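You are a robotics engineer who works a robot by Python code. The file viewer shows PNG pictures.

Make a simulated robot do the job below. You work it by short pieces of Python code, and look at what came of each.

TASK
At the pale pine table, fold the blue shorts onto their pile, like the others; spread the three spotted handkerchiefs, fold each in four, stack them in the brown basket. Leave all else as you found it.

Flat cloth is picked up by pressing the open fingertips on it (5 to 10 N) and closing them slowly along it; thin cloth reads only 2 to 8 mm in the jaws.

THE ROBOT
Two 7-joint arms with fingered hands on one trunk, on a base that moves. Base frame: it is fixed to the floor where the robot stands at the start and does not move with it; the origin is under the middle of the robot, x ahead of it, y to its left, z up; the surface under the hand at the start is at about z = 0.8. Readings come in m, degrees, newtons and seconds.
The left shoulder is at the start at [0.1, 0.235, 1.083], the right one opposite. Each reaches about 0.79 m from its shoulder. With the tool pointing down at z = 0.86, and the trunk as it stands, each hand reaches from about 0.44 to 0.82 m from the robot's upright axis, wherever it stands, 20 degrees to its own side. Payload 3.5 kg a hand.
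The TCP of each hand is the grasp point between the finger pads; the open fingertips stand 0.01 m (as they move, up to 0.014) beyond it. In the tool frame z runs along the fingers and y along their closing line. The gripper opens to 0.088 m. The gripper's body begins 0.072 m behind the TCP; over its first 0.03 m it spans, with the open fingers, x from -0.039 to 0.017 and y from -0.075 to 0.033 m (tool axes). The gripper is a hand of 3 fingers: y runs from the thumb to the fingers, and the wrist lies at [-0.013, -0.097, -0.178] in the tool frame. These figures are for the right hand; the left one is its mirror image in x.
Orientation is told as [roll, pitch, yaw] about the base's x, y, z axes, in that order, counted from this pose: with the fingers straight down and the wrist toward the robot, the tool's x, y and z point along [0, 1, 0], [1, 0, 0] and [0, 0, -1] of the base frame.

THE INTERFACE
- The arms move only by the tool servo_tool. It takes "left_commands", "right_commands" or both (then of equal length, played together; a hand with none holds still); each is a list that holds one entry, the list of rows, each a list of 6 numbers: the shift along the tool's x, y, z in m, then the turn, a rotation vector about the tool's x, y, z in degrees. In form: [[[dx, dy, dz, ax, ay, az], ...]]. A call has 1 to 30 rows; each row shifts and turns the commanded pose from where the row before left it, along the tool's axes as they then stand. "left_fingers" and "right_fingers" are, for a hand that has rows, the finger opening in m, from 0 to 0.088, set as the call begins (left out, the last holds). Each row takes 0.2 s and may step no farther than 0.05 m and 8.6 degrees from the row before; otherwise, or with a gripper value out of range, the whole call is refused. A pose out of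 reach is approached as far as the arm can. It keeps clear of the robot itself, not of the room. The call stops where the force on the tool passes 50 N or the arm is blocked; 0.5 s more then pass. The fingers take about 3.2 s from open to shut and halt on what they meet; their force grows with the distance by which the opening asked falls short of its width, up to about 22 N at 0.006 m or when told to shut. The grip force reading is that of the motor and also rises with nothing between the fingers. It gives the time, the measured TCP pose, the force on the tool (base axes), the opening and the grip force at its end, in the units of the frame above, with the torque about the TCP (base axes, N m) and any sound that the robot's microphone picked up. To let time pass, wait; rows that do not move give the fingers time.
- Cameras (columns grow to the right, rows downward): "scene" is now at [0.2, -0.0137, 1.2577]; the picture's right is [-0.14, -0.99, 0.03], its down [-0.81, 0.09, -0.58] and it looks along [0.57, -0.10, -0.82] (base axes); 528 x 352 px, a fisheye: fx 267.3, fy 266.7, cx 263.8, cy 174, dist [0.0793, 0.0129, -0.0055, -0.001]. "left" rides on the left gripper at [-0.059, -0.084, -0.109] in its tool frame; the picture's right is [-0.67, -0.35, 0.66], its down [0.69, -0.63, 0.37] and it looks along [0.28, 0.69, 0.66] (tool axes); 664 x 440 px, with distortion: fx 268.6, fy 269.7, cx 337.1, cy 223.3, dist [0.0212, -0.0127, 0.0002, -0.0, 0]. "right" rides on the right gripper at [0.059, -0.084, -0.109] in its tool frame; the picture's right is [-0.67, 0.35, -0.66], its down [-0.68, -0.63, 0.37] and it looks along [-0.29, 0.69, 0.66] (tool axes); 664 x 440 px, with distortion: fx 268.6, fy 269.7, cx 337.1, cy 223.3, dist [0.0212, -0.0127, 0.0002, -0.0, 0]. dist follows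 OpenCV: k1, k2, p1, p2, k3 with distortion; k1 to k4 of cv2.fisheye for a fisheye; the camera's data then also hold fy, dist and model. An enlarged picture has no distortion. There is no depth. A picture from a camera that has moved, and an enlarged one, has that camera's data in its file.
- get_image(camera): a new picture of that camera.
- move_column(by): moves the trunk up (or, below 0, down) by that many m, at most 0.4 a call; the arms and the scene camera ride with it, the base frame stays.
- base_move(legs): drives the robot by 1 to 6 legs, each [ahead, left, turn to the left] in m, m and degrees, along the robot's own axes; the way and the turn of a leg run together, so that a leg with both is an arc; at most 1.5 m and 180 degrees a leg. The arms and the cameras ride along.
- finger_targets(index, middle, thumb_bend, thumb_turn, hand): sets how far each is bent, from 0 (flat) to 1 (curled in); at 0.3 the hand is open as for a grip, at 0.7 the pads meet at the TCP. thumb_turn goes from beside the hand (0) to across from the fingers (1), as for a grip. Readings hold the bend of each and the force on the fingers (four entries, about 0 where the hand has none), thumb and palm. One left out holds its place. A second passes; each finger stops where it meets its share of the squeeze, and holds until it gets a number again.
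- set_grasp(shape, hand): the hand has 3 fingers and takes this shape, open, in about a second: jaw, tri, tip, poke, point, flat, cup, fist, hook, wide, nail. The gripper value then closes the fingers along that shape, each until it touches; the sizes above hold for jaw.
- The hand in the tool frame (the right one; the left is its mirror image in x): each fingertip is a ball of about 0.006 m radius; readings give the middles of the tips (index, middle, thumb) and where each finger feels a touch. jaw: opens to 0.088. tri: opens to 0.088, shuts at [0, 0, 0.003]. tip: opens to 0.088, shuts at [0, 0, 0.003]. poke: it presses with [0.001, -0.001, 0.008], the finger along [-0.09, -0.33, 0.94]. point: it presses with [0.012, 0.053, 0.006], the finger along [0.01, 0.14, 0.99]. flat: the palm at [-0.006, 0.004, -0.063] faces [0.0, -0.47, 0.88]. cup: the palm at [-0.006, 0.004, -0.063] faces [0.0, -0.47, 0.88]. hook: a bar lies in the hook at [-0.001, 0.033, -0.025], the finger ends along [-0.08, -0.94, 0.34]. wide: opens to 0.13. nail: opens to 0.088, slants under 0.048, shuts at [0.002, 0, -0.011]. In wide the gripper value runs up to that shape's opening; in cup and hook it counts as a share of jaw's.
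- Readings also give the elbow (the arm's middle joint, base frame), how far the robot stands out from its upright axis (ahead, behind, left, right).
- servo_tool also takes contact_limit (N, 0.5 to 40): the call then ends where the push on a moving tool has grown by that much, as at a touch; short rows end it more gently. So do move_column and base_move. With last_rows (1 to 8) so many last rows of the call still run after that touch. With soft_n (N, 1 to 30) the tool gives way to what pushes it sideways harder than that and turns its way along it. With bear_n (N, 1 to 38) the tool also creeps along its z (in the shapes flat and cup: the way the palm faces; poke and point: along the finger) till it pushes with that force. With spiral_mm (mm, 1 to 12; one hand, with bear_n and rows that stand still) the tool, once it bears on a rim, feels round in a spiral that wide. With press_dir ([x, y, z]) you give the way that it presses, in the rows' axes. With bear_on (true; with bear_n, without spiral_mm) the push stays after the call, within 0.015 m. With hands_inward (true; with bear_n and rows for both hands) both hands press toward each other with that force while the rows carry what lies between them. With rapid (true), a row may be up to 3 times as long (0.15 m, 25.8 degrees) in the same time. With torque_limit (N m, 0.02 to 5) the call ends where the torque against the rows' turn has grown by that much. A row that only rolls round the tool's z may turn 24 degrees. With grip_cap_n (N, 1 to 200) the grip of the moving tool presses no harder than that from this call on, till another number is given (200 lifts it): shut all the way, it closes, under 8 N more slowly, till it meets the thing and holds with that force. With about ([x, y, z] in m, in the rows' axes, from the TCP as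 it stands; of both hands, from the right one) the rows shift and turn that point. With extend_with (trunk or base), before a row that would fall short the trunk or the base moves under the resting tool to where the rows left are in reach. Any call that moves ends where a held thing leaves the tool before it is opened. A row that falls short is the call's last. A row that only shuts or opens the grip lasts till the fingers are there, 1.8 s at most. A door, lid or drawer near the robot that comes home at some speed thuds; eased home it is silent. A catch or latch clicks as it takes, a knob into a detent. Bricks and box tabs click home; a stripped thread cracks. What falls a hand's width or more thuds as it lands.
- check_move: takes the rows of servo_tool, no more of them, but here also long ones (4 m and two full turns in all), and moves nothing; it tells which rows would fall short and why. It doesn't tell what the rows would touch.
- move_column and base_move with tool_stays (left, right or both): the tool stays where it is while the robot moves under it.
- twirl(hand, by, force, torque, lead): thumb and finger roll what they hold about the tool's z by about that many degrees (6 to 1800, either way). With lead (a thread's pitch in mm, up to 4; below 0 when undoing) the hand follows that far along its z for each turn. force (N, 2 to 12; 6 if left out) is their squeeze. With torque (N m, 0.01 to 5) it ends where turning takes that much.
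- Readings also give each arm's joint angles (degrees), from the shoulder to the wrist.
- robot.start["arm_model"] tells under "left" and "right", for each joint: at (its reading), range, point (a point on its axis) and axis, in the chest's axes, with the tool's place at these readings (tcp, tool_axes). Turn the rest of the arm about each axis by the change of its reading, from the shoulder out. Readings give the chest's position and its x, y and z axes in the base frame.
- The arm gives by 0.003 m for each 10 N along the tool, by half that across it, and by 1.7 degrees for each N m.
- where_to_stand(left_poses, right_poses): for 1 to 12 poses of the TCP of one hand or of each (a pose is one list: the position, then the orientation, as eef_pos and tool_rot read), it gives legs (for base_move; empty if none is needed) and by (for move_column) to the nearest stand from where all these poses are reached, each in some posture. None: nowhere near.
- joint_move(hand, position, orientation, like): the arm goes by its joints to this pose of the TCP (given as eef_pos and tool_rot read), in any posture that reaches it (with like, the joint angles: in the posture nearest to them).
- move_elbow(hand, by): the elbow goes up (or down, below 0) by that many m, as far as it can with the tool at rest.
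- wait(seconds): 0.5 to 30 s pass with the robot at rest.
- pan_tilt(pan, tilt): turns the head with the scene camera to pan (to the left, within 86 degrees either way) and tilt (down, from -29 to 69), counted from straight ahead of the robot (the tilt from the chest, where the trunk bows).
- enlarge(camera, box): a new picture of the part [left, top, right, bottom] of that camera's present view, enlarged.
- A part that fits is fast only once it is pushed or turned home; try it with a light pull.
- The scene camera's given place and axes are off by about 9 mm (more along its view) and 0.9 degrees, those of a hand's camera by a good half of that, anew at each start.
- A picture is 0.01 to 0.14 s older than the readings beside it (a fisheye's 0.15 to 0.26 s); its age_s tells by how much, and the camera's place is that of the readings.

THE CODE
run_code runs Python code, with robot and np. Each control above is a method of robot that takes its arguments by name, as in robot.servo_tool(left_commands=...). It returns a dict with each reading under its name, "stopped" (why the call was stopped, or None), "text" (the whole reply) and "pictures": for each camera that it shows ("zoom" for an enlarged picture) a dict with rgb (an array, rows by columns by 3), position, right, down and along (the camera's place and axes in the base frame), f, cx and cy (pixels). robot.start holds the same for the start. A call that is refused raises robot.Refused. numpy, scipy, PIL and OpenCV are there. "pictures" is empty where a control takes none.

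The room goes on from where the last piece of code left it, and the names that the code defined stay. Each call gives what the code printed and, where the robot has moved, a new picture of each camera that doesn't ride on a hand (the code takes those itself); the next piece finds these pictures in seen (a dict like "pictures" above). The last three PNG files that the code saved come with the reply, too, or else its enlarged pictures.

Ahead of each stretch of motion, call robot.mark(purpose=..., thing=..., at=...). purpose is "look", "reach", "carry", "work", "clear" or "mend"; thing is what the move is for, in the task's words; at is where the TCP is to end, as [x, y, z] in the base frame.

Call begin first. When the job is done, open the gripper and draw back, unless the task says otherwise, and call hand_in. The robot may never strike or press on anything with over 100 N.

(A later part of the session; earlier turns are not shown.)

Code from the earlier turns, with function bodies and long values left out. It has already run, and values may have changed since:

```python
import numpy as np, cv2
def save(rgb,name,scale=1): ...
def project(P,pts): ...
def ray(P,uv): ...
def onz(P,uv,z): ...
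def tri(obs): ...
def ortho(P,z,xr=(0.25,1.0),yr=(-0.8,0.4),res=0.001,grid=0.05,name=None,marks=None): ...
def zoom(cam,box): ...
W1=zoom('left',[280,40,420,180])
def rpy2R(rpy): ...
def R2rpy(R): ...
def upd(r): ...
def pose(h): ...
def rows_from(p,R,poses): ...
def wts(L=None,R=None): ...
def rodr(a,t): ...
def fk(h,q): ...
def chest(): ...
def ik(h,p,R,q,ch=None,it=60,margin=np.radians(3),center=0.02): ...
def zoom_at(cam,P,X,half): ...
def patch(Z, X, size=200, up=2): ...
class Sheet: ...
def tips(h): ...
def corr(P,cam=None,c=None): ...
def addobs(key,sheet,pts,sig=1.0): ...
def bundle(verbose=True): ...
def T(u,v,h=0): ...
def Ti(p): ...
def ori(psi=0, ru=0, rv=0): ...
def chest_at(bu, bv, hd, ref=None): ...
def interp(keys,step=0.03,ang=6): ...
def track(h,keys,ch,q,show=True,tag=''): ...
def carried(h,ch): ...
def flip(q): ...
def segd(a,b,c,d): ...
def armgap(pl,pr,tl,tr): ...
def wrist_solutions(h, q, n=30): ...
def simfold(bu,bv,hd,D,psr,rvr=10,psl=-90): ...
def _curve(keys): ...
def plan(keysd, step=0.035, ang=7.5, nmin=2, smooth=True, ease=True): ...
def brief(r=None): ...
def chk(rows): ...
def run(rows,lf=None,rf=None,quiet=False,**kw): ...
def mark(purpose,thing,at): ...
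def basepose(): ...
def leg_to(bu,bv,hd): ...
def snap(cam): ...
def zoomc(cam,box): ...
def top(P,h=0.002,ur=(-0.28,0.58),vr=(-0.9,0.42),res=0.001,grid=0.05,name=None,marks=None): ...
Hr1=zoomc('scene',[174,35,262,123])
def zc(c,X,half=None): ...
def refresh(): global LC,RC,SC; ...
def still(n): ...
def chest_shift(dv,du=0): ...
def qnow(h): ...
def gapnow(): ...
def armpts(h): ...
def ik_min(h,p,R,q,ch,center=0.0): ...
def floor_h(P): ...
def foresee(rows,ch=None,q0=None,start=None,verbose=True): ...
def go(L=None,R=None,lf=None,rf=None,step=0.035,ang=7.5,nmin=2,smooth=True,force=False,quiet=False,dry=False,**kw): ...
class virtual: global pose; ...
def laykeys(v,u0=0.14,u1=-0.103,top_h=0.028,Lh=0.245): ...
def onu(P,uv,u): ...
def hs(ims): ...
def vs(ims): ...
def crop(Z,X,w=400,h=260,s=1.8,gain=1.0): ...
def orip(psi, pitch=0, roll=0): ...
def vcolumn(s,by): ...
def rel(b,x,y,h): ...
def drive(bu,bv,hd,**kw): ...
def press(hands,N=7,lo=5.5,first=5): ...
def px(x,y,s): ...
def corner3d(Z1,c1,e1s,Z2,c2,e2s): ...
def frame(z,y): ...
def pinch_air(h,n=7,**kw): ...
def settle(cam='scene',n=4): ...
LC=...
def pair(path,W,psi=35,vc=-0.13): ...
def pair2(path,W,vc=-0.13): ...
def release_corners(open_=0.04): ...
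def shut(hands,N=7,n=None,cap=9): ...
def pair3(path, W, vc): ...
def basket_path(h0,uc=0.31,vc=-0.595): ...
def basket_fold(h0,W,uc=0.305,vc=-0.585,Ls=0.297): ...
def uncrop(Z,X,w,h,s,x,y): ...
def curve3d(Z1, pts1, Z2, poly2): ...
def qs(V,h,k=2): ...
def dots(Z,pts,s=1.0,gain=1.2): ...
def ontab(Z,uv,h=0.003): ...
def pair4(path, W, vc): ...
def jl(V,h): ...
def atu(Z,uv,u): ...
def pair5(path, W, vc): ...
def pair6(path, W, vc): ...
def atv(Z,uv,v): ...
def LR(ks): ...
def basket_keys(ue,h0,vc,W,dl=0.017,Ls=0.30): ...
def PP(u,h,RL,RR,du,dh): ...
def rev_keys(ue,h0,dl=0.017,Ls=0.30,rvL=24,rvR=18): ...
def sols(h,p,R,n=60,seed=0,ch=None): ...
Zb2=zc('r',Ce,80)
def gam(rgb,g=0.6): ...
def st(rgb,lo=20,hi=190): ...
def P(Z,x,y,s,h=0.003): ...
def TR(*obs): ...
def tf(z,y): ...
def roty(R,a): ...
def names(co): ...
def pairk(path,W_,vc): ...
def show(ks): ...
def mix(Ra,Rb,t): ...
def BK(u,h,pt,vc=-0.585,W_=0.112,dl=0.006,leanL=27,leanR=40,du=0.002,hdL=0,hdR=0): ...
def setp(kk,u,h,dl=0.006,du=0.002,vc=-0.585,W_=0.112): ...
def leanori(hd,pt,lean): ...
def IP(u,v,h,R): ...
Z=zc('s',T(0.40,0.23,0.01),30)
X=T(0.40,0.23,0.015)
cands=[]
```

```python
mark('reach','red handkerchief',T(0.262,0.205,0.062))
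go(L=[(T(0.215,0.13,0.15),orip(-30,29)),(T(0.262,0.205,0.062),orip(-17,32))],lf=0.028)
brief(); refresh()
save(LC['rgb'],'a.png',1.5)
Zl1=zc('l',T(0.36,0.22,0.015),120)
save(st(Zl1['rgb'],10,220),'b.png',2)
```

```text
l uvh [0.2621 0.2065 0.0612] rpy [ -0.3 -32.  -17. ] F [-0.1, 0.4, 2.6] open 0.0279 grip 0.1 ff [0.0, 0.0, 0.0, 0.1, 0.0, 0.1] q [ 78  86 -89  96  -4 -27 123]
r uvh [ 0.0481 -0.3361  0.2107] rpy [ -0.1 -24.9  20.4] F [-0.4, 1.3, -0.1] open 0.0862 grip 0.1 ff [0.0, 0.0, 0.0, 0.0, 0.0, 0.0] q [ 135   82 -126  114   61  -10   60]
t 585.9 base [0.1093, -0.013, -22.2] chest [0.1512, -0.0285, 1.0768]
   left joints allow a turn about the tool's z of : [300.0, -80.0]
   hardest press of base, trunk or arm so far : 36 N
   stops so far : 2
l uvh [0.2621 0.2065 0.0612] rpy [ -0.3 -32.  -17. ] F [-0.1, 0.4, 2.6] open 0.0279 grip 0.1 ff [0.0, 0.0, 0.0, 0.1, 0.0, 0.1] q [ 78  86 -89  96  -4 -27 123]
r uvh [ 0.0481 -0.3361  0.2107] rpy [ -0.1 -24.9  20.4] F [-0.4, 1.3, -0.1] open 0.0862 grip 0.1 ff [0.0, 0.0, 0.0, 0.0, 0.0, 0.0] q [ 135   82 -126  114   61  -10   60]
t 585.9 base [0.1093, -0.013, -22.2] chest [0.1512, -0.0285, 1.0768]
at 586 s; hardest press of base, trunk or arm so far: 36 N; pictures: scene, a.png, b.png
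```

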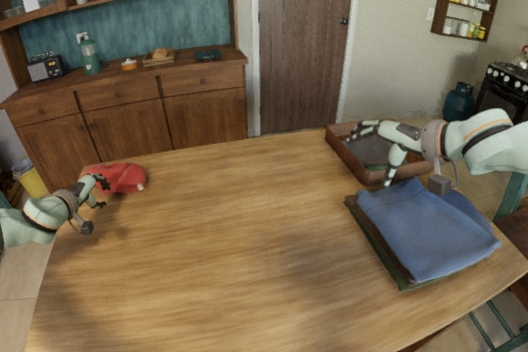

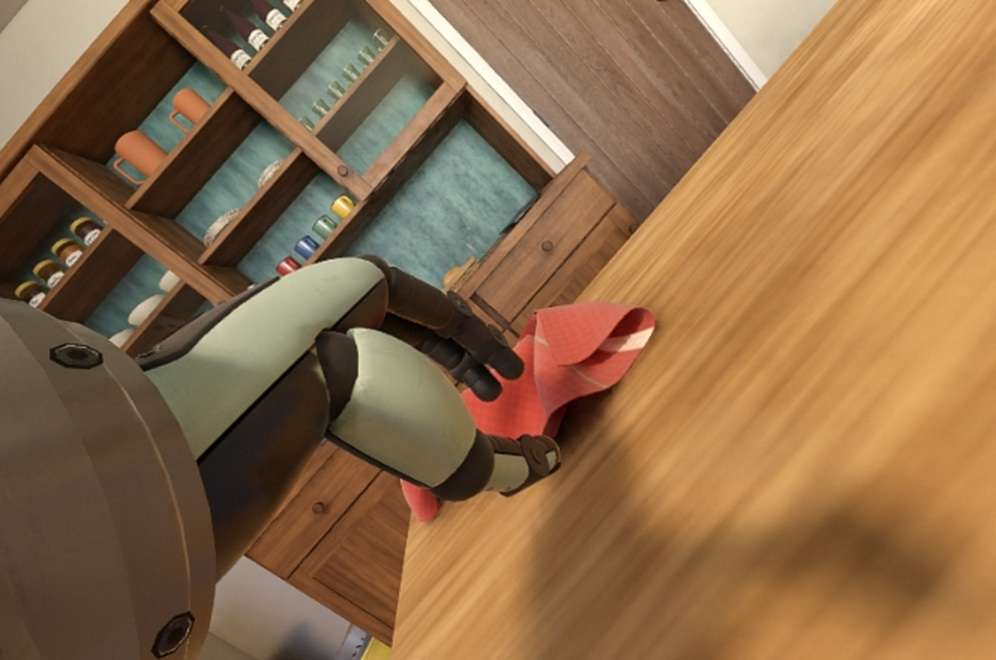

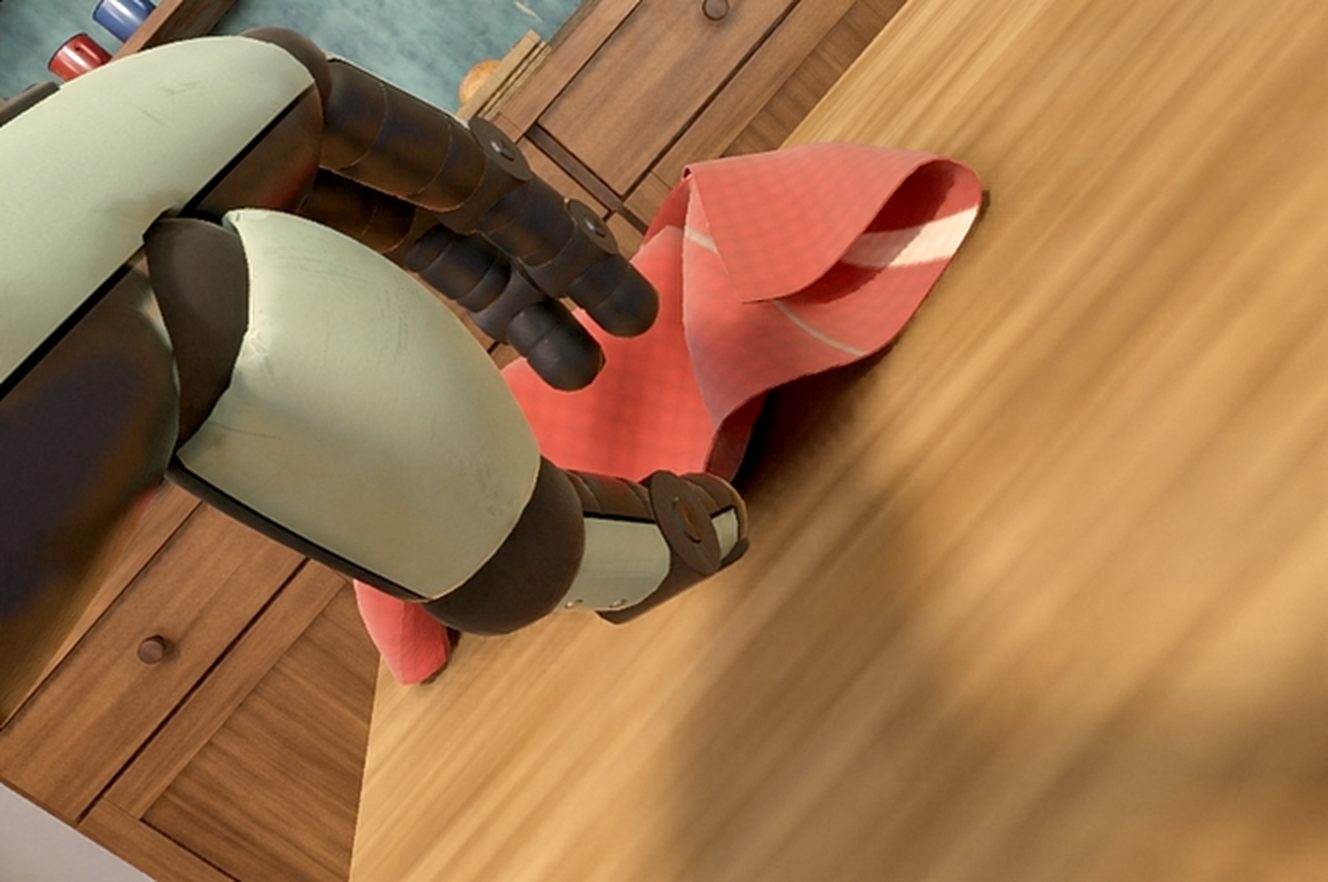

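```python
Zl2=zc('l',T(0.335,0.21,0.015),55)
save(st(Zl2['rgb'],0,150),'a.png',2)
Zs2=zc('s',T(0.35,0.22,0.015),22)
save(st(Zs2['rgb'],10,190),'b.png',2)
save(st(W1['rgb'][200:350,170:400],0,200),'c.png',5)
```

```text
at 586 s; hardest press of base, trunk or arm so far: 36 N; pictures: a.png, b.png, c.png
```

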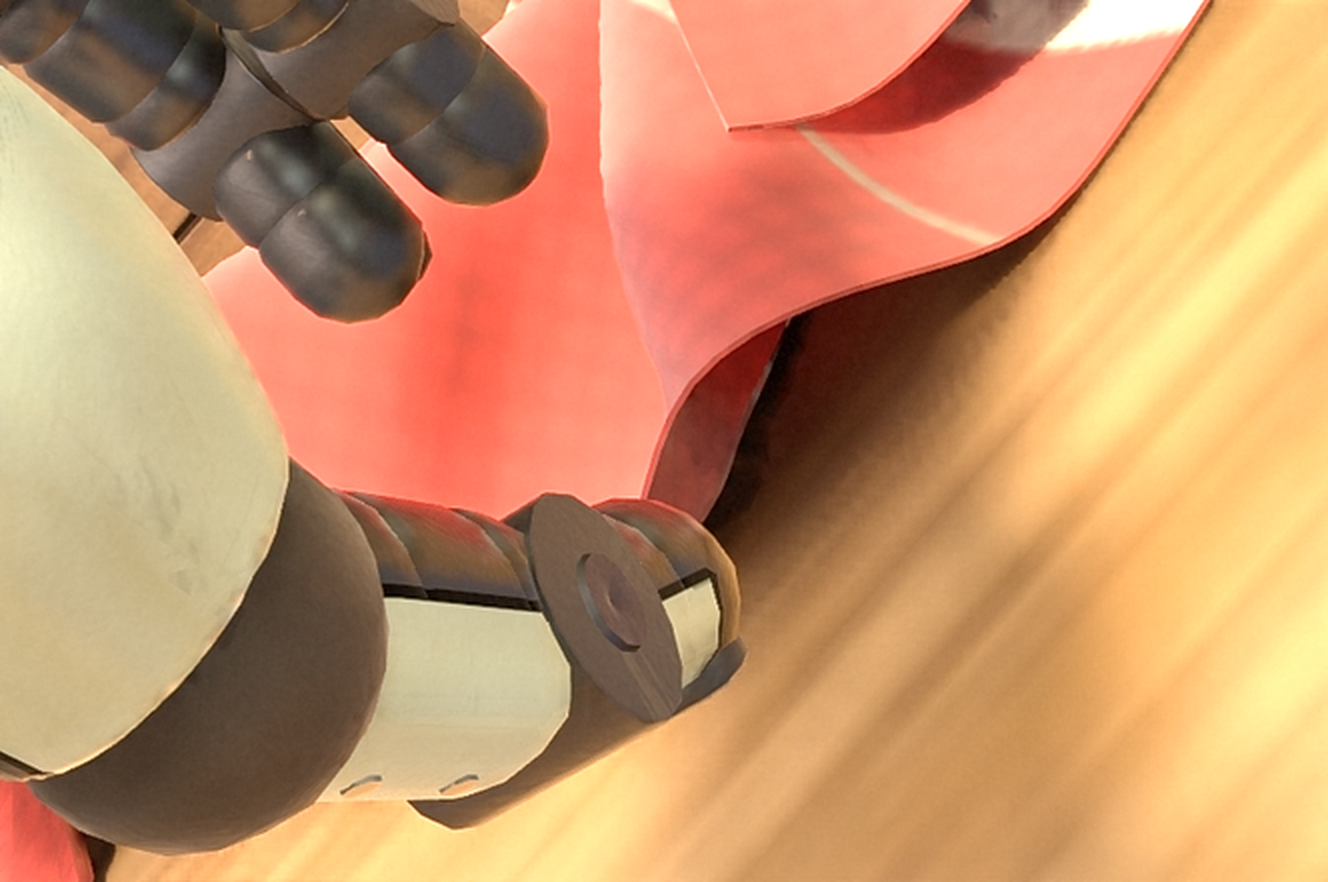

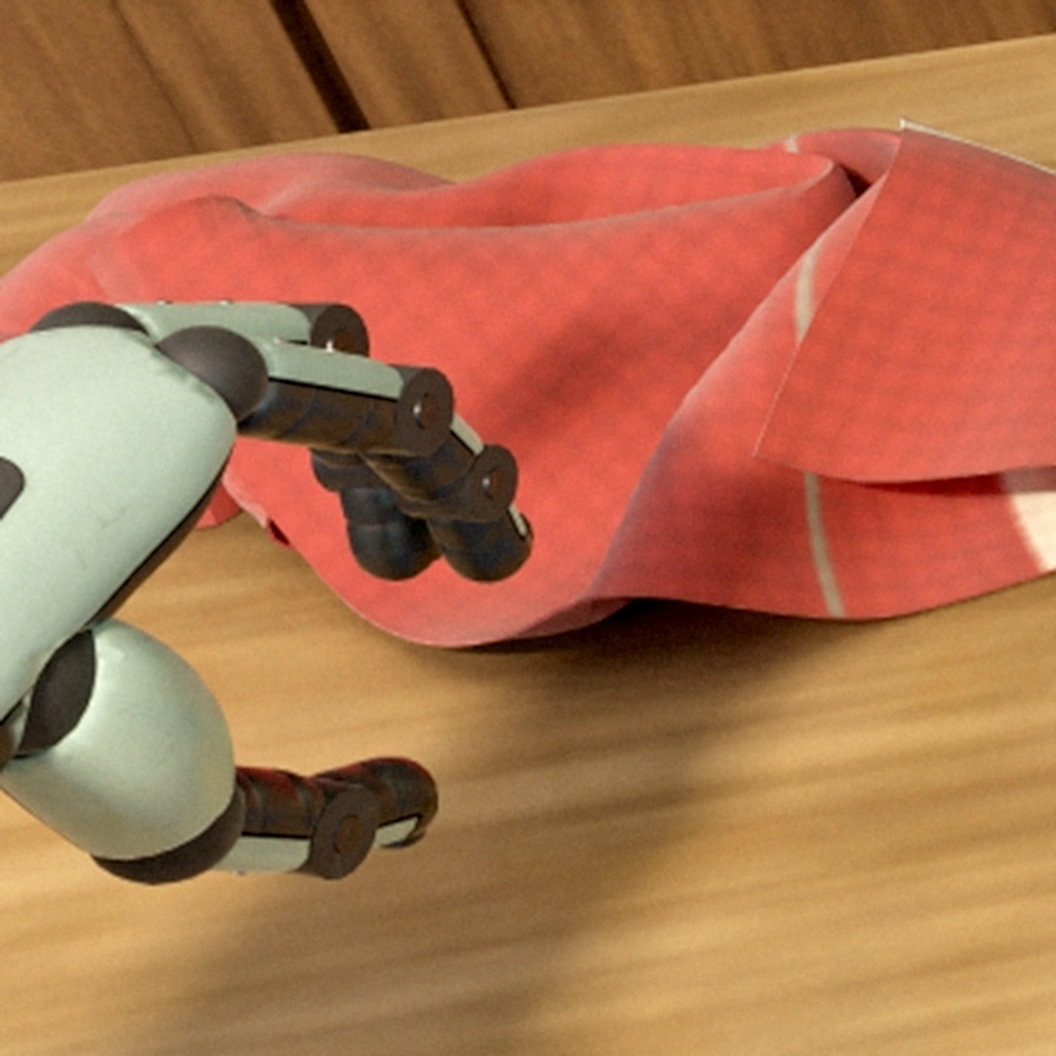

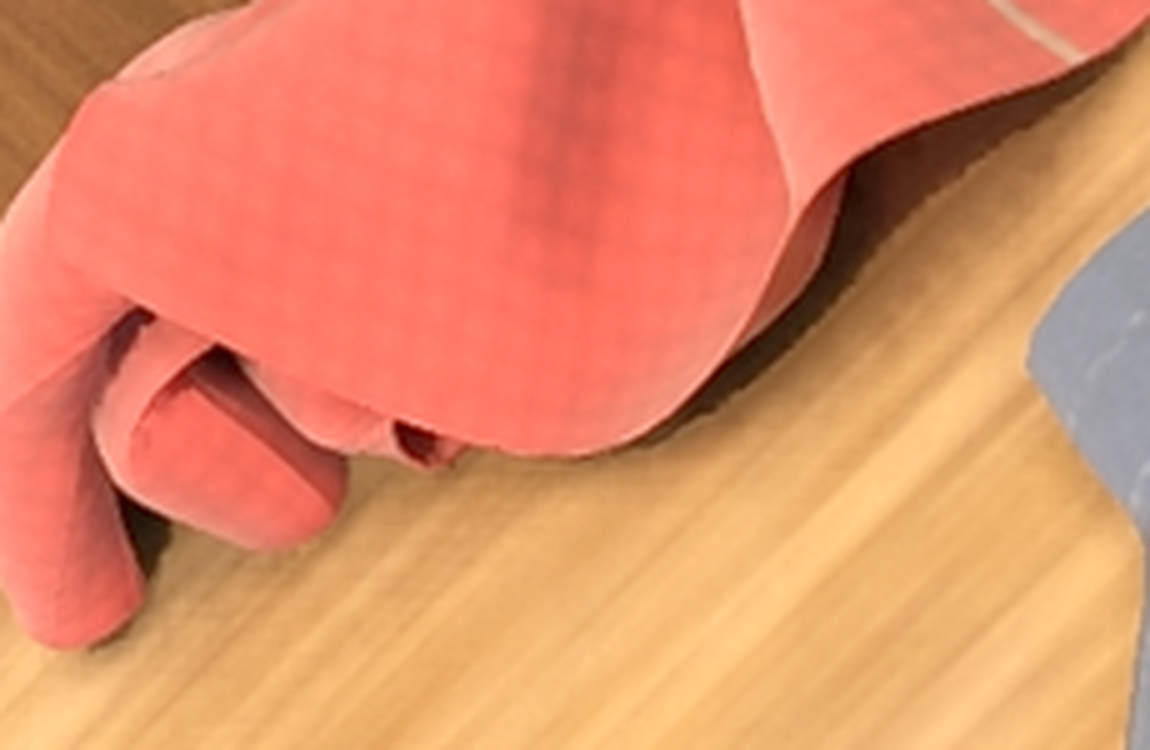

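```python
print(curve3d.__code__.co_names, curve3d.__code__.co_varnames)
w1=[px(x,y,2) for x,y in [(688,368),(735,356),(780,318),(820,278),(850,260),(875,265),(885,285),(870,315),(845,345),(815,385),(775,423),(730,444),(682,463),(662,485),(643,525),(620,560),(595,577),(565,583),(530,578),(480,562),(430,540),(398,522)]]
h1=[px(x,y,2) for x,y in [(670,612),(770,655),(850,668),(895,700),(820,742),(700,738),(640,708),(570,683),(520,695),(470,697),(430,680),(400,650),(370,595),(340,525),(315,465),(300,430)]]
try:
    out=curve3d(Hr1,h1,W1,w1)
    print(np.round(np.array(out),4) if out is not None else None)
except Exception as e: print('ERR',e)
print(TR((Zl2,px(730,130,2)),(Zs2,px(753,456,2))))
print(TR((Zl2,px(995,248,2)),(Zs2,px(838,617,2))))
```

```text
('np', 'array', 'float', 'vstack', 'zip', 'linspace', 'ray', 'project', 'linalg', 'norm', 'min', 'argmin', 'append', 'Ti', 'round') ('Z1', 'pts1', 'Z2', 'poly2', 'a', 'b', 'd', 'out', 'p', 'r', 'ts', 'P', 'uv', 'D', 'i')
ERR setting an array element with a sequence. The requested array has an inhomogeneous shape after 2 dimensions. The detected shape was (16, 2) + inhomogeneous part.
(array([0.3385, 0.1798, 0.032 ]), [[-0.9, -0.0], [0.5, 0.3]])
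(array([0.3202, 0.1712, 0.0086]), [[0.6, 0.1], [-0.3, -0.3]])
at 586 s; hardest press of base, trunk or arm so far: 36 N; pictures: none, as the robot has not moved
```

```python
pts=np.array([o[0] for o in out]); s=np.r_[0,np.cumsum(np.linalg.norm(np.diff(pts,axis=0),axis=1))]
for o,si in zip(out,s): print(o,round(si,3))
```

```text
(array([ 0.5235,  0.2235, -0.099 ]), 0.1) 0.0
(array([ 0.5248,  0.191 , -0.1136]), 0.2) 0.036
(array([0.3373, 0.1348, 0.0207]), 0.2) 0.273
(array([0.3431, 0.1242, 0.0078]), 0.0) 0.291
(array([0.3144, 0.1397, 0.0148]), 0.1) 0.324
(array([0.3185, 0.1713, 0.01  ]), 0.1) 0.356
(array([0.327 , 0.1882, 0.0113]), 0.2) 0.375
(array([0.3223, 0.2044, 0.0208]), 0.1) 0.395
(array([0.31  , 0.2141, 0.0254]), 0.1) 0.411
(array([0.3291, 0.2332, 0.009 ]), 0.1) 0.443
(array([0.3407, 0.247 , 0.0046]), 0.1) 0.461
(array([0.3494, 0.2566, 0.0068]), 0.2) 0.474
(array([0.3632, 0.2667, 0.0131]), 0.1) 0.493
(array([0.3781, 0.2765, 0.0232]), 0.1) 0.513
(array([0.383 , 0.2817, 0.0372]), 0.2) 0.529
(array([0.385 , 0.2845, 0.0457]), 1.4) 0.538
at 586 s; hardest press of base, trunk or arm so far: 36 N; pictures: none, as the robot has not moved
```

```python
def enh(rgb,box,scale,name,ch=None):
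    x0,y0,x1,y1=box
    a=rgb[y0:y1,x0:x1].astype(float)
    g=a.mean(2) if ch is None else a[...,ch]
    lo,hi=np.percentile(g,[3,97])
    g=np.clip((g-lo)/(hi-lo),0,1)*255
    save(np.dstack([g]*3).astype(np.uint8),name,scale)
enh(Hr1['rgb'],(70,150,230,310),6,'a.png',1)
enh(W1['rgb'],(150,180,290,330),6,'b.png',1)
enh(Z['rgb'],(0,140,170,330),6,'c.png',1)
```

```text
at 586 s; hardest press of base, trunk or arm so far: 36 N; pictures: a.png, b.png, c.png
```

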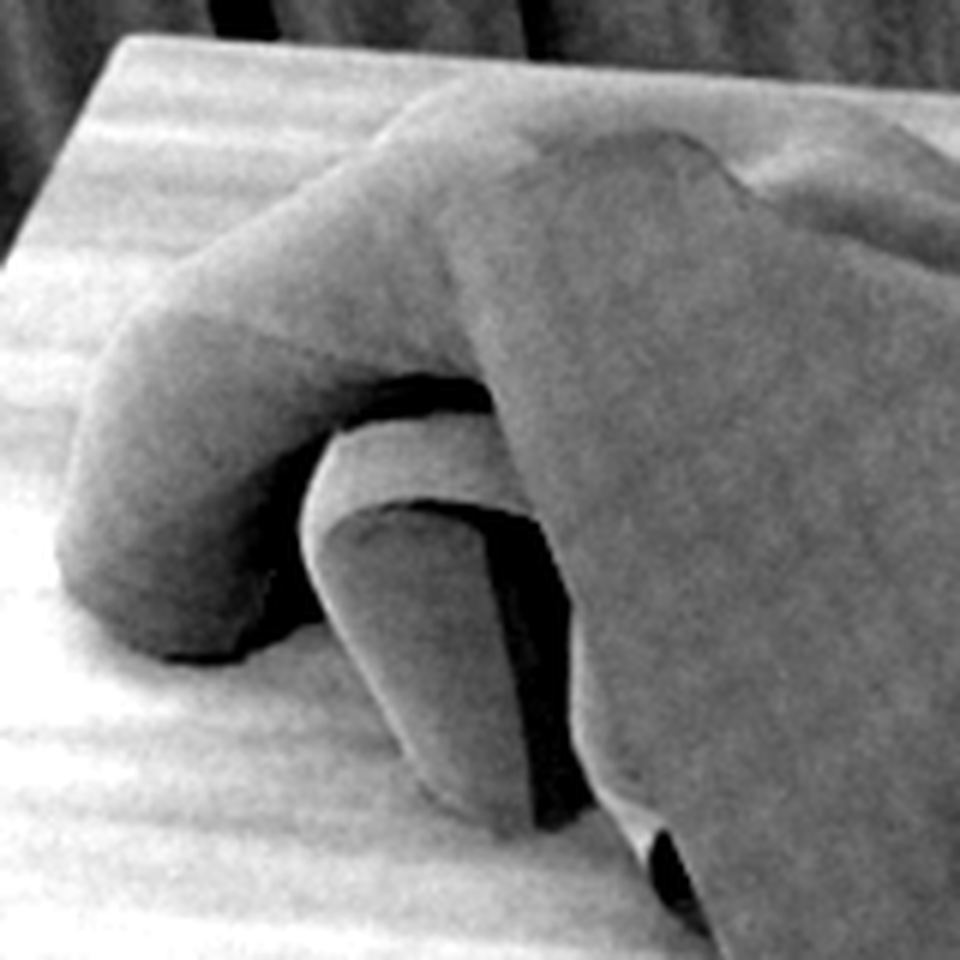

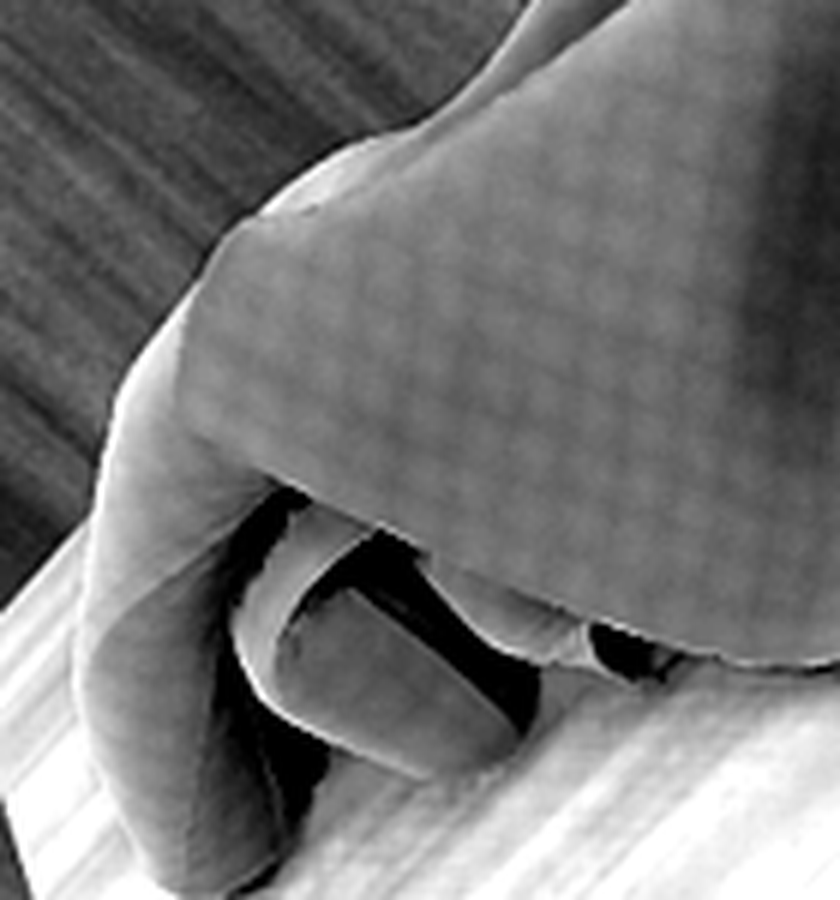

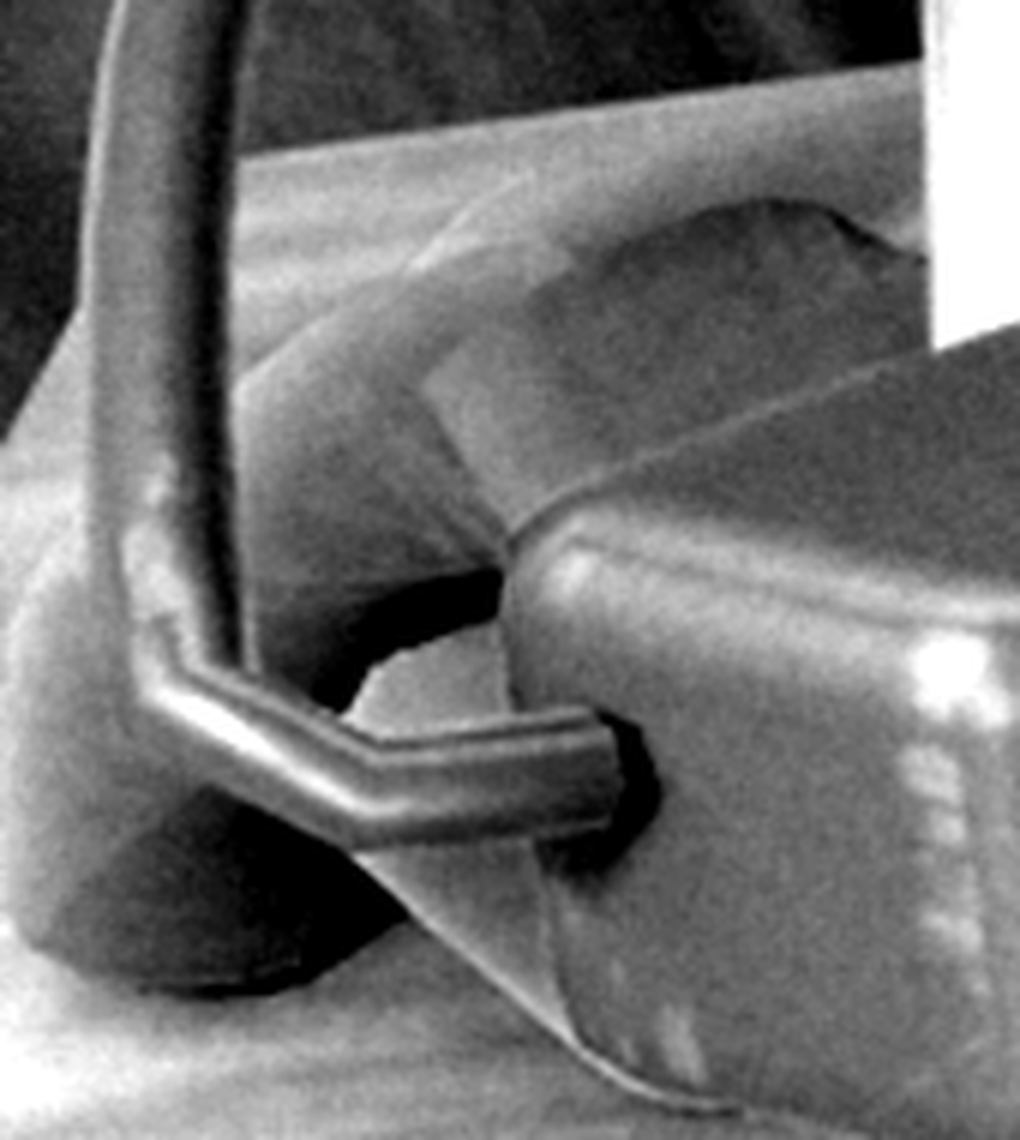

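```python
def pp(x,y,x0,y0,s=6): return np.array(px(x,y,s))+[x0,y0]
print('C2',TR((Z,pp(420,380,0,140)),(W1,pp(175,405,150,180)),(Hr1,pp(435,222,70,150))))
print('hump',TR((Z,pp(780,200,0,140)),(W1,pp(240,222,150,180)),(Hr1,pp(660,130,70,150))))
print('tube',TR((W1,pp(615,640,150,180)),(Hr1,pp(665,860,70,150))))
print('roll bottom',TR((W1,pp(525,735,150,180)),(Hr1,pp(533,825,70,150))))
print('roll top',TR((W1,pp(350,588,150,180)),(Hr1,pp(485,535,70,150))))
eA=[pp(x,y,150,180) for x,y in [(175,405),(280,480),(380,530),(480,575),(590,620),(700,657),(790,665)]]
hA=[pp(x,y,70,150) for x,y in [(455,290),(495,410),(535,515),(575,610),(620,730),(665,825),(720,950)]]
for o in curve3d(Hr1,hA,W1,eA): print(o)
```

```text
C2 (array([0.3924, 0.2873, 0.0574]), [[-2.6, 0.2], [0.8, 0.8], [1.5, -1.2]])
hump (array([0.4064, 0.2702, 0.0588]), [[-4.9, -1.3], [1.6, 1.3], [2.4, -0.8]])
tube (array([0.3635, 0.2688, 0.0154]), [[0.3, -0.0], [-0.3, -0.3]])
roll bottom (array([0.3841, 0.2883, 0.0037]), [[0.7, -0.1], [-0.7, -0.7]])
roll top (array([0.39  , 0.2893, 0.0291]), [[1.1, -0.1], [-1.1, -1.0]])
(array([0.3847, 0.2848, 0.0553]), 0.2)
(array([0.3853, 0.2837, 0.0438]), 0.0)
(array([0.3824, 0.281 , 0.0358]), 0.2)
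(array([0.3782, 0.2777, 0.0296]), 0.1)
(array([0.3705, 0.273 , 0.0232]), 0.1)
(array([0.3679, 0.2697, 0.0158]), 0.2)
(array([0.3584, 0.2635, 0.0101]), 0.1)
at 586 s; hardest press of base, trunk or arm so far: 36 N; pictures: none, as the robot has not moved
```

```python
Zl3=zc('l',T(0.345,0.16,0.025),55)
save(st(Zl3['rgb'],0,190),'a.png',2)
Zs3=zc('s',T(0.36,0.16,0.025),20)
save(st(Zs3['rgb'],10,190),'b.png',2)
print(np.round([Ti(t) for t in tips('left')],4))
```

```text
[[0.2782 0.1964 0.0675]
 [0.2823 0.2107 0.0688]
 [0.2468 0.2113 0.0481]]
at 586 s; hardest press of base, trunk or arm so far: 36 N; pictures: a.png, b.png
```

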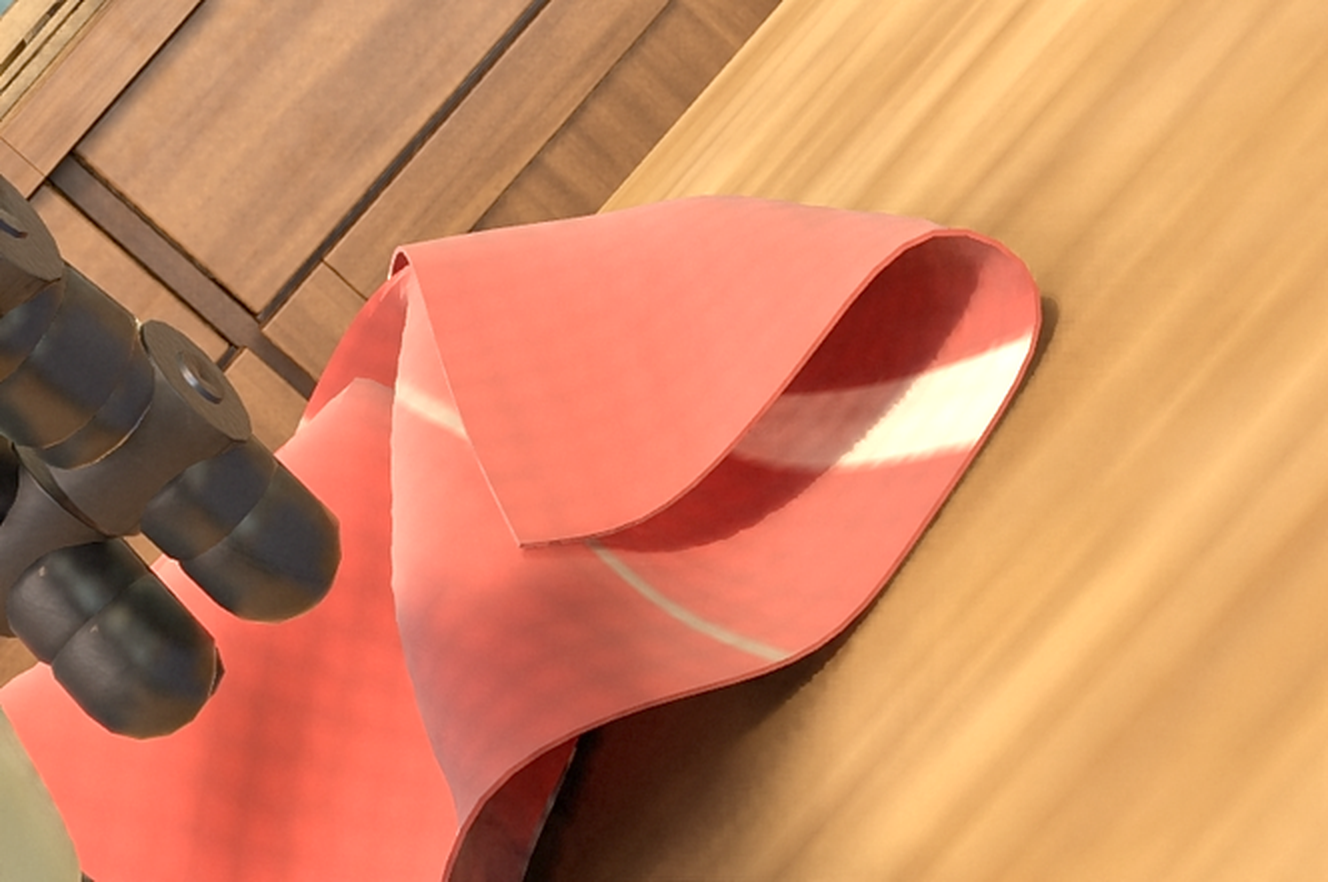

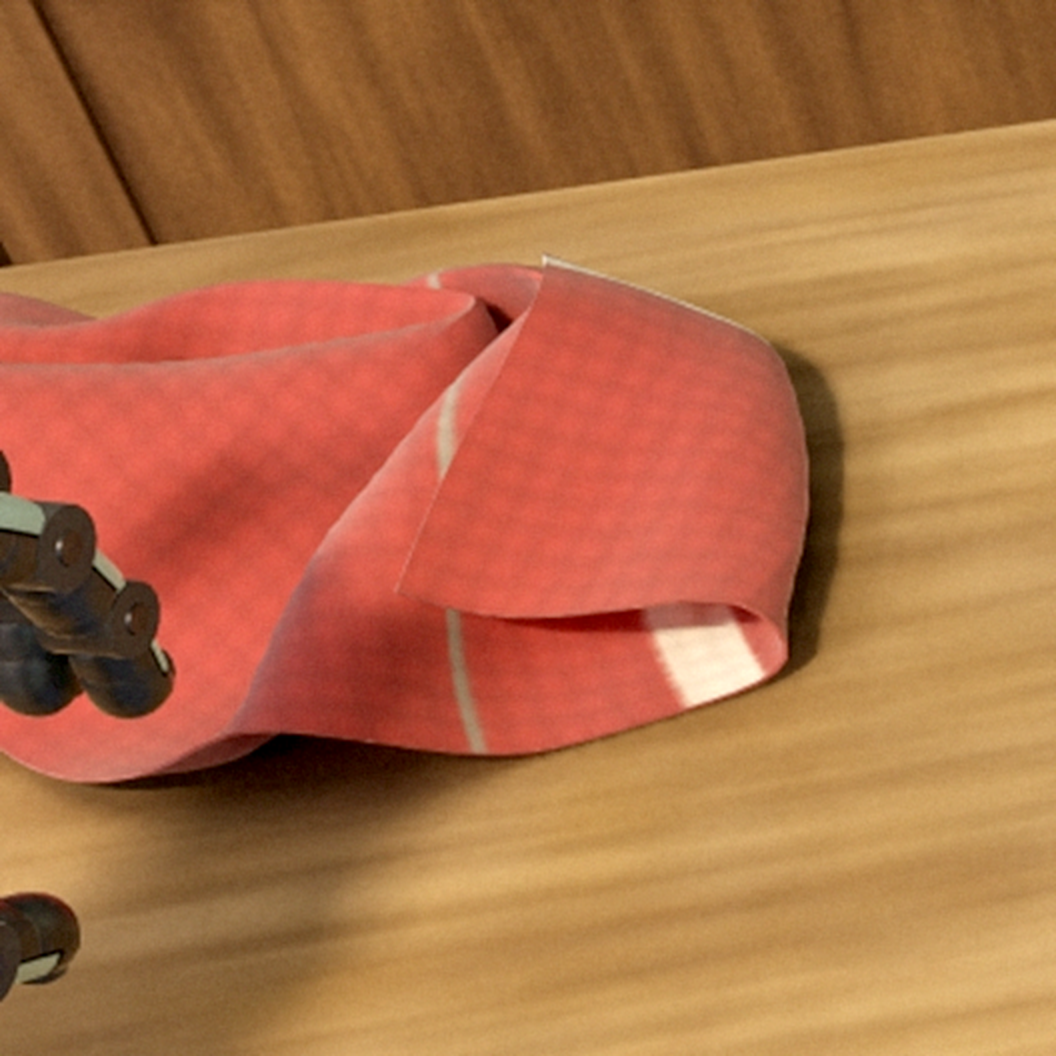

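```python
lA=[px(x,y,2) for x,y in [(523,546),(600,538),(650,517),(700,480),(750,428),(800,365),(850,300),(900,250),(940,231)]]
sA=[px(x,y,2) for x,y in [(398,591),(450,608),(500,617),(550,617),(600,612),(650,606),(700,601),(740,605)]]
print('flap edge A')
for o in curve3d(Zs3,sA,Zl3,lA): print(o)
lB=[px(x,y,2) for x,y in [(523,546),(495,495),(470,445),(445,375),(425,315),(410,260),(400,247)]]
sB=[px(x,y,2) for x,y in [(420,535),(443,478),(480,405),(520,330),(543,275)]]
print('edge B')
for o in curve3d(Zs3,sB,Zl3,lB): print(o)
print('thin stripe')
lS=[px(x,y,2) for x,y in [(590,540),(610,565),(650,592),(700,622),(750,645),(785,658)]]
sS=[px(x,y,2) for x,y in [(455,615),(457,650),(463,690),(478,750)]]
for o in curve3d(Zs3,sS,Zl3,lS): print(o)
print('broad stripe left side')
lW=[px(x,y,2) for x,y in [(735,452),(780,468),(850,466),(920,460),(970,450)]]
sW=[px(x,y,2) for x,y in [(645,615),(655,650),(685,706)]]
for o in curve3d(Zs3,sW,Zl3,lW): print(o)
```

```text
flap edge A
(array([0.3396, 0.1798, 0.0315]), 1.6)
(array([0.3403, 0.1734, 0.0255]), 1.0)
(array([0.3402, 0.1664, 0.0218]), 0.4)
(array([0.3388, 0.1582, 0.0211]), 0.3)
(array([0.3372, 0.1496, 0.0217]), 0.3)
(array([0.3341, 0.1404, 0.0236]), 0.1)
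(array([0.3323, 0.1317, 0.0243]), 0.4)
(array([0.3316, 0.1255, 0.0225]), 0.2)
edge B
(array([0.3492, 0.1763, 0.0356]), 0.5)
(array([0.3598, 0.1729, 0.0395]), 0.3)
(array([0.3731, 0.1671, 0.0445]), 0.4)
(array([0.3876, 0.1608, 0.0495]), 0.4)
(array([0.4028, 0.1586, 0.0507]), 3.7)
thin stripe
(array([0.3434, 0.1744, 0.0215]), 0.4)
(array([0.3372, 0.1742, 0.0184]), 0.2)
(array([0.3306, 0.1734, 0.0146]), 0.2)
(array([0.3196, 0.171 , 0.0097]), 0.0)
broad stripe left side
(array([0.356 , 0.1493, 0.005 ]), 0.4)
(array([0.3452, 0.1464, 0.0051]), 0.6)
(array([0.3293, 0.1399, 0.0039]), 2.5)
at 586 s; hardest press of base, trunk or arm so far: 36 N; pictures: none, as the robot has not moved
```

```python
Rg=orip(-28,35)
def byThumb(u,v,h,R_,op): return (T(u,v,h)-R_@np.array([0,-(op/2+0.0055),0.003]),R_)
p,Rn=pose('left'); print(np.round(Rn.T@(tips('left')[2]-p),4))
keys=[byThumb(0.305,0.168,0.024,orip(-25,34),0.034),byThumb(0.327,0.157,0.0155,Rg,0.034),byThumb(0.345,0.153,0.0155,Rg,0.034),byThumb(0.348,0.162,0.025,Rg,0.034)]
print([np.round(Ti(k[0]),4) for k in keys])
go(L=keys,dry=True,step=0.015)
```

```text
[ 0.0001 -0.0205  0.0026]
[array([0.3204, 0.1608, 0.0391]), array([0.3418, 0.1492, 0.0309]), array([0.3598, 0.1452, 0.0309]), array([0.3628, 0.1542, 0.0404])]
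foresee {'left': {'arm': 0.121, 'cam': 0.072, 'err': np.float64(0.0), 'q': [69, 59, -64, 54, -36, 6, 117], 'elb': [-0.06, 0.33, 0.21]}, 'right': {'arm': 0.271, 'cam': 0.274, 'err': np.float64(0.0), 'q': [135, 81, -126, 113, 61, -10, 60], 'elb': [-0.35, -0.51, 0.43]}} gap 0.366
12 rows: every row is in reach
at 586 s; hardest press of base, trunk or arm so far: 36 N; pictures: scene
```

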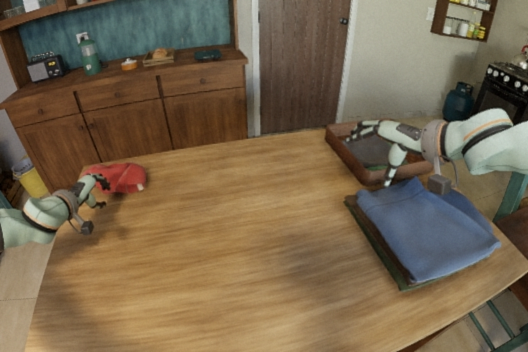

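```python
def byThumb(u,v,h,R_,op): return (T(u,v,h)-R_@np.array([0,-(op/2+0.0065),0.0026]),R_)
keys=[byThumb(0.305,0.168,0.024,orip(-25,34),0.034),byThumb(0.327,0.156,0.0155,Rg,0.034),byThumb(0.345,0.152,0.0155,Rg,0.034),byThumb(0.348,0.161,0.025,Rg,0.034)]
mark('reach','red handkerchief',keys[-1][0])
go(L=keys,lf=0.034,step=0.015)
print(np.round([Ti(t) for t in tips('left')],4))
refresh()
Za=zc('l',T(0.35,0.16,0.025),70); save(st(Za['rgb'],0,190),'a.png',2)
Zb=zc('s',T(0.36,0.16,0.025),20); save(st(Zb['rgb'],10,190),'b.png',2)
```

```text
l uvh [0.3638 0.1525 0.0398] rpy [  0.2 -35.  -28. ] F [1.0, -1.1, -2.3] open 0.0333 grip 0.2 ff [0.1, 0.0, 0.0, 0.0, 0.0, 0.0] q [ 70  60 -66  55 -31   5 114]
r uvh [ 0.0481 -0.3363  0.2105] rpy [ -0.1 -24.9  20.4] F [-0.3, 0.8, -0.3] open 0.0862 grip 0.0 ff [0.0, 0.0, 0.0, 0.0, 0.0, 0.0] q [ 135   82 -126  114   61  -10   60]
t 588.7 base [0.1093, -0.013, -22.2] chest [0.1516, -0.0289, 1.0768]
   left joints allow a turn about the tool's z of : [30.0, -120.0]
   hardest press of base, trunk or arm so far : 36 N
   stops so far : 2
[[0.3786 0.1384 0.0503]
 [0.3857 0.151  0.0509]
 [0.3474 0.1613 0.0242]]
at 589 s; hardest press of base, trunk or arm so far: 36 N; pictures: scene, a.png, b.png
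```

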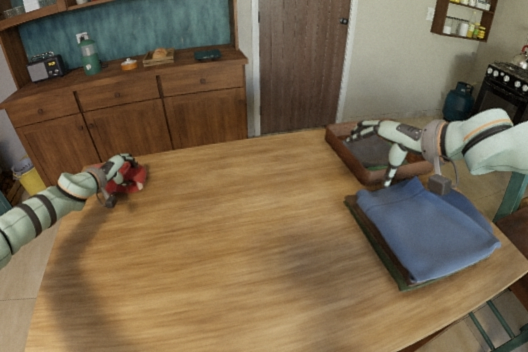

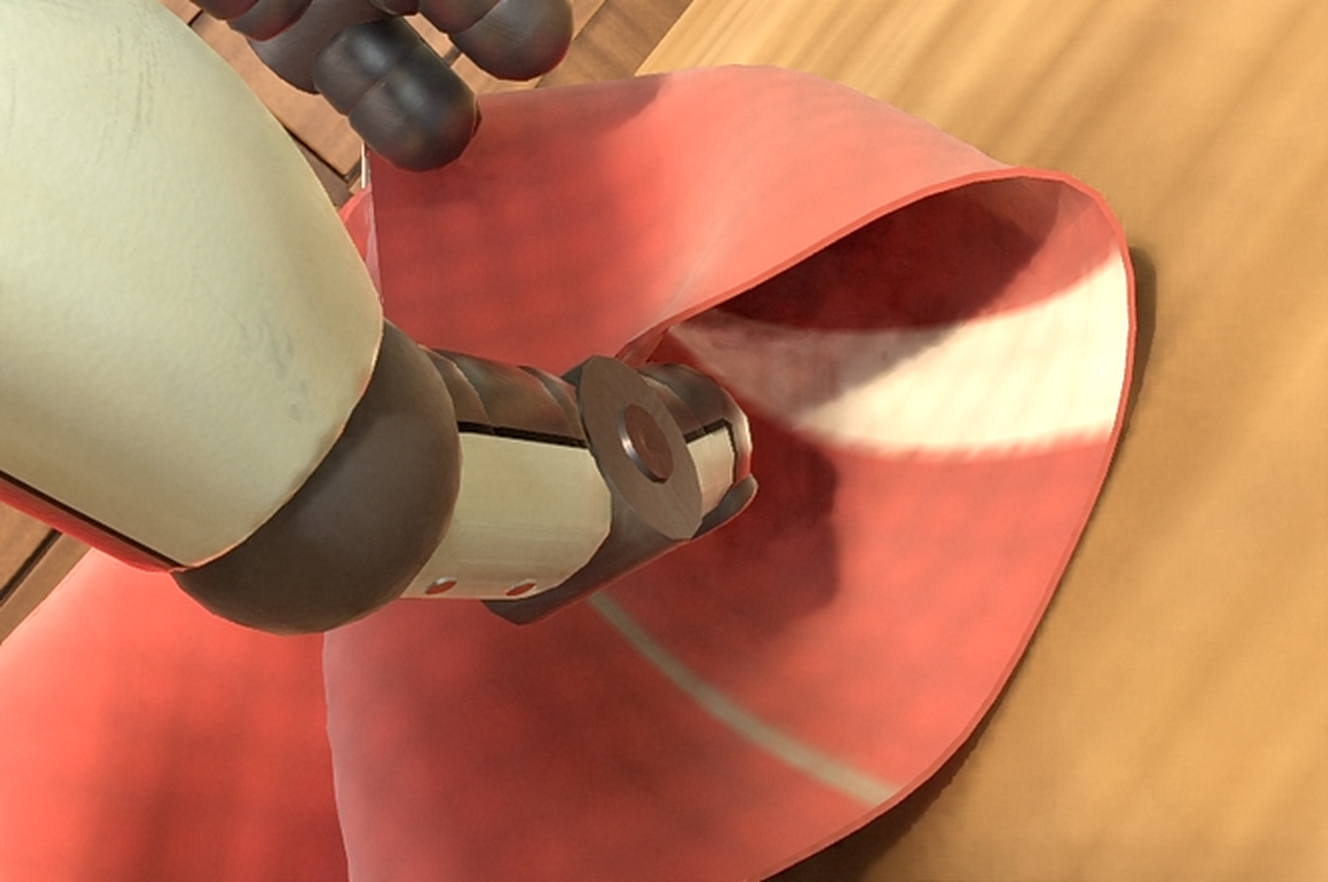

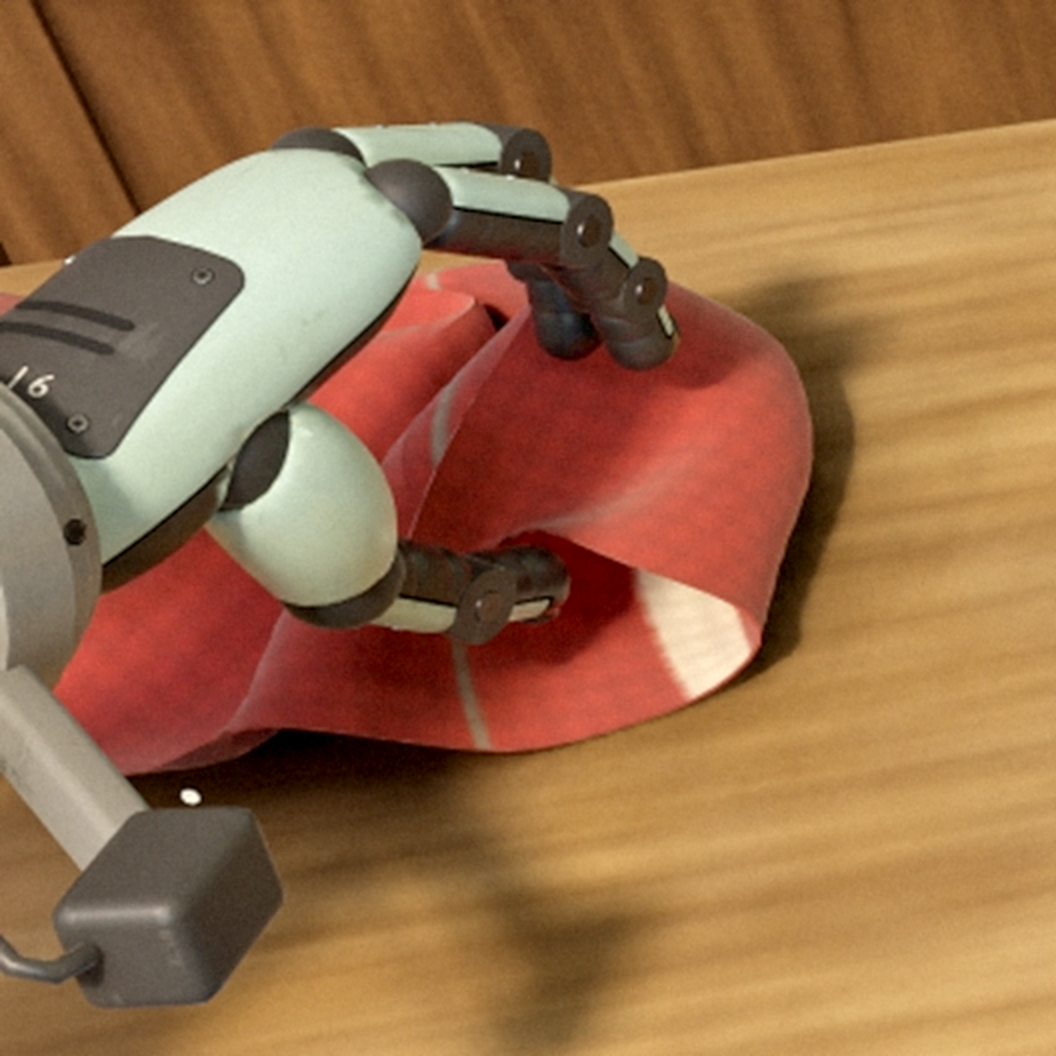

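```python
Zc=zc('l',T(0.35,0.16,0.028),28); save(st(Zc['rgb'],0,140),'a.png',2)
Zd=zc('s',T(0.35,0.165,0.025),8); save(st(Zd['rgb'],0,150),'b.png',2)
lA=[px(x,y,2) for x,y in [(615,358),(660,325),(720,298),(780,268),(850,225),(920,192),(1000,170),(1060,175)]]
sA=[px(x,y,2) for x,y in [(490,543),(515,532),(545,530),(580,545),(630,565),(690,588),(740,605)]]
for o in curve3d(Zb,sA,Za,lA): print(o)
```

```text
(array([0.3355, 0.1606, 0.0415]), 26.2)
(array([0.3433, 0.1591, 0.0373]), 13.4)
(array([0.348 , 0.156 , 0.0333]), 0.9)
(array([0.3431, 0.1499, 0.0324]), 0.6)
(array([0.3371, 0.1414, 0.0308]), 0.8)
(array([0.3324, 0.1321, 0.0273]), 0.5)
(array([0.3335, 0.1258, 0.021 ]), 1.0)
at 589 s; hardest press of base, trunk or arm so far: 36 N; pictures: a.png, b.png
```

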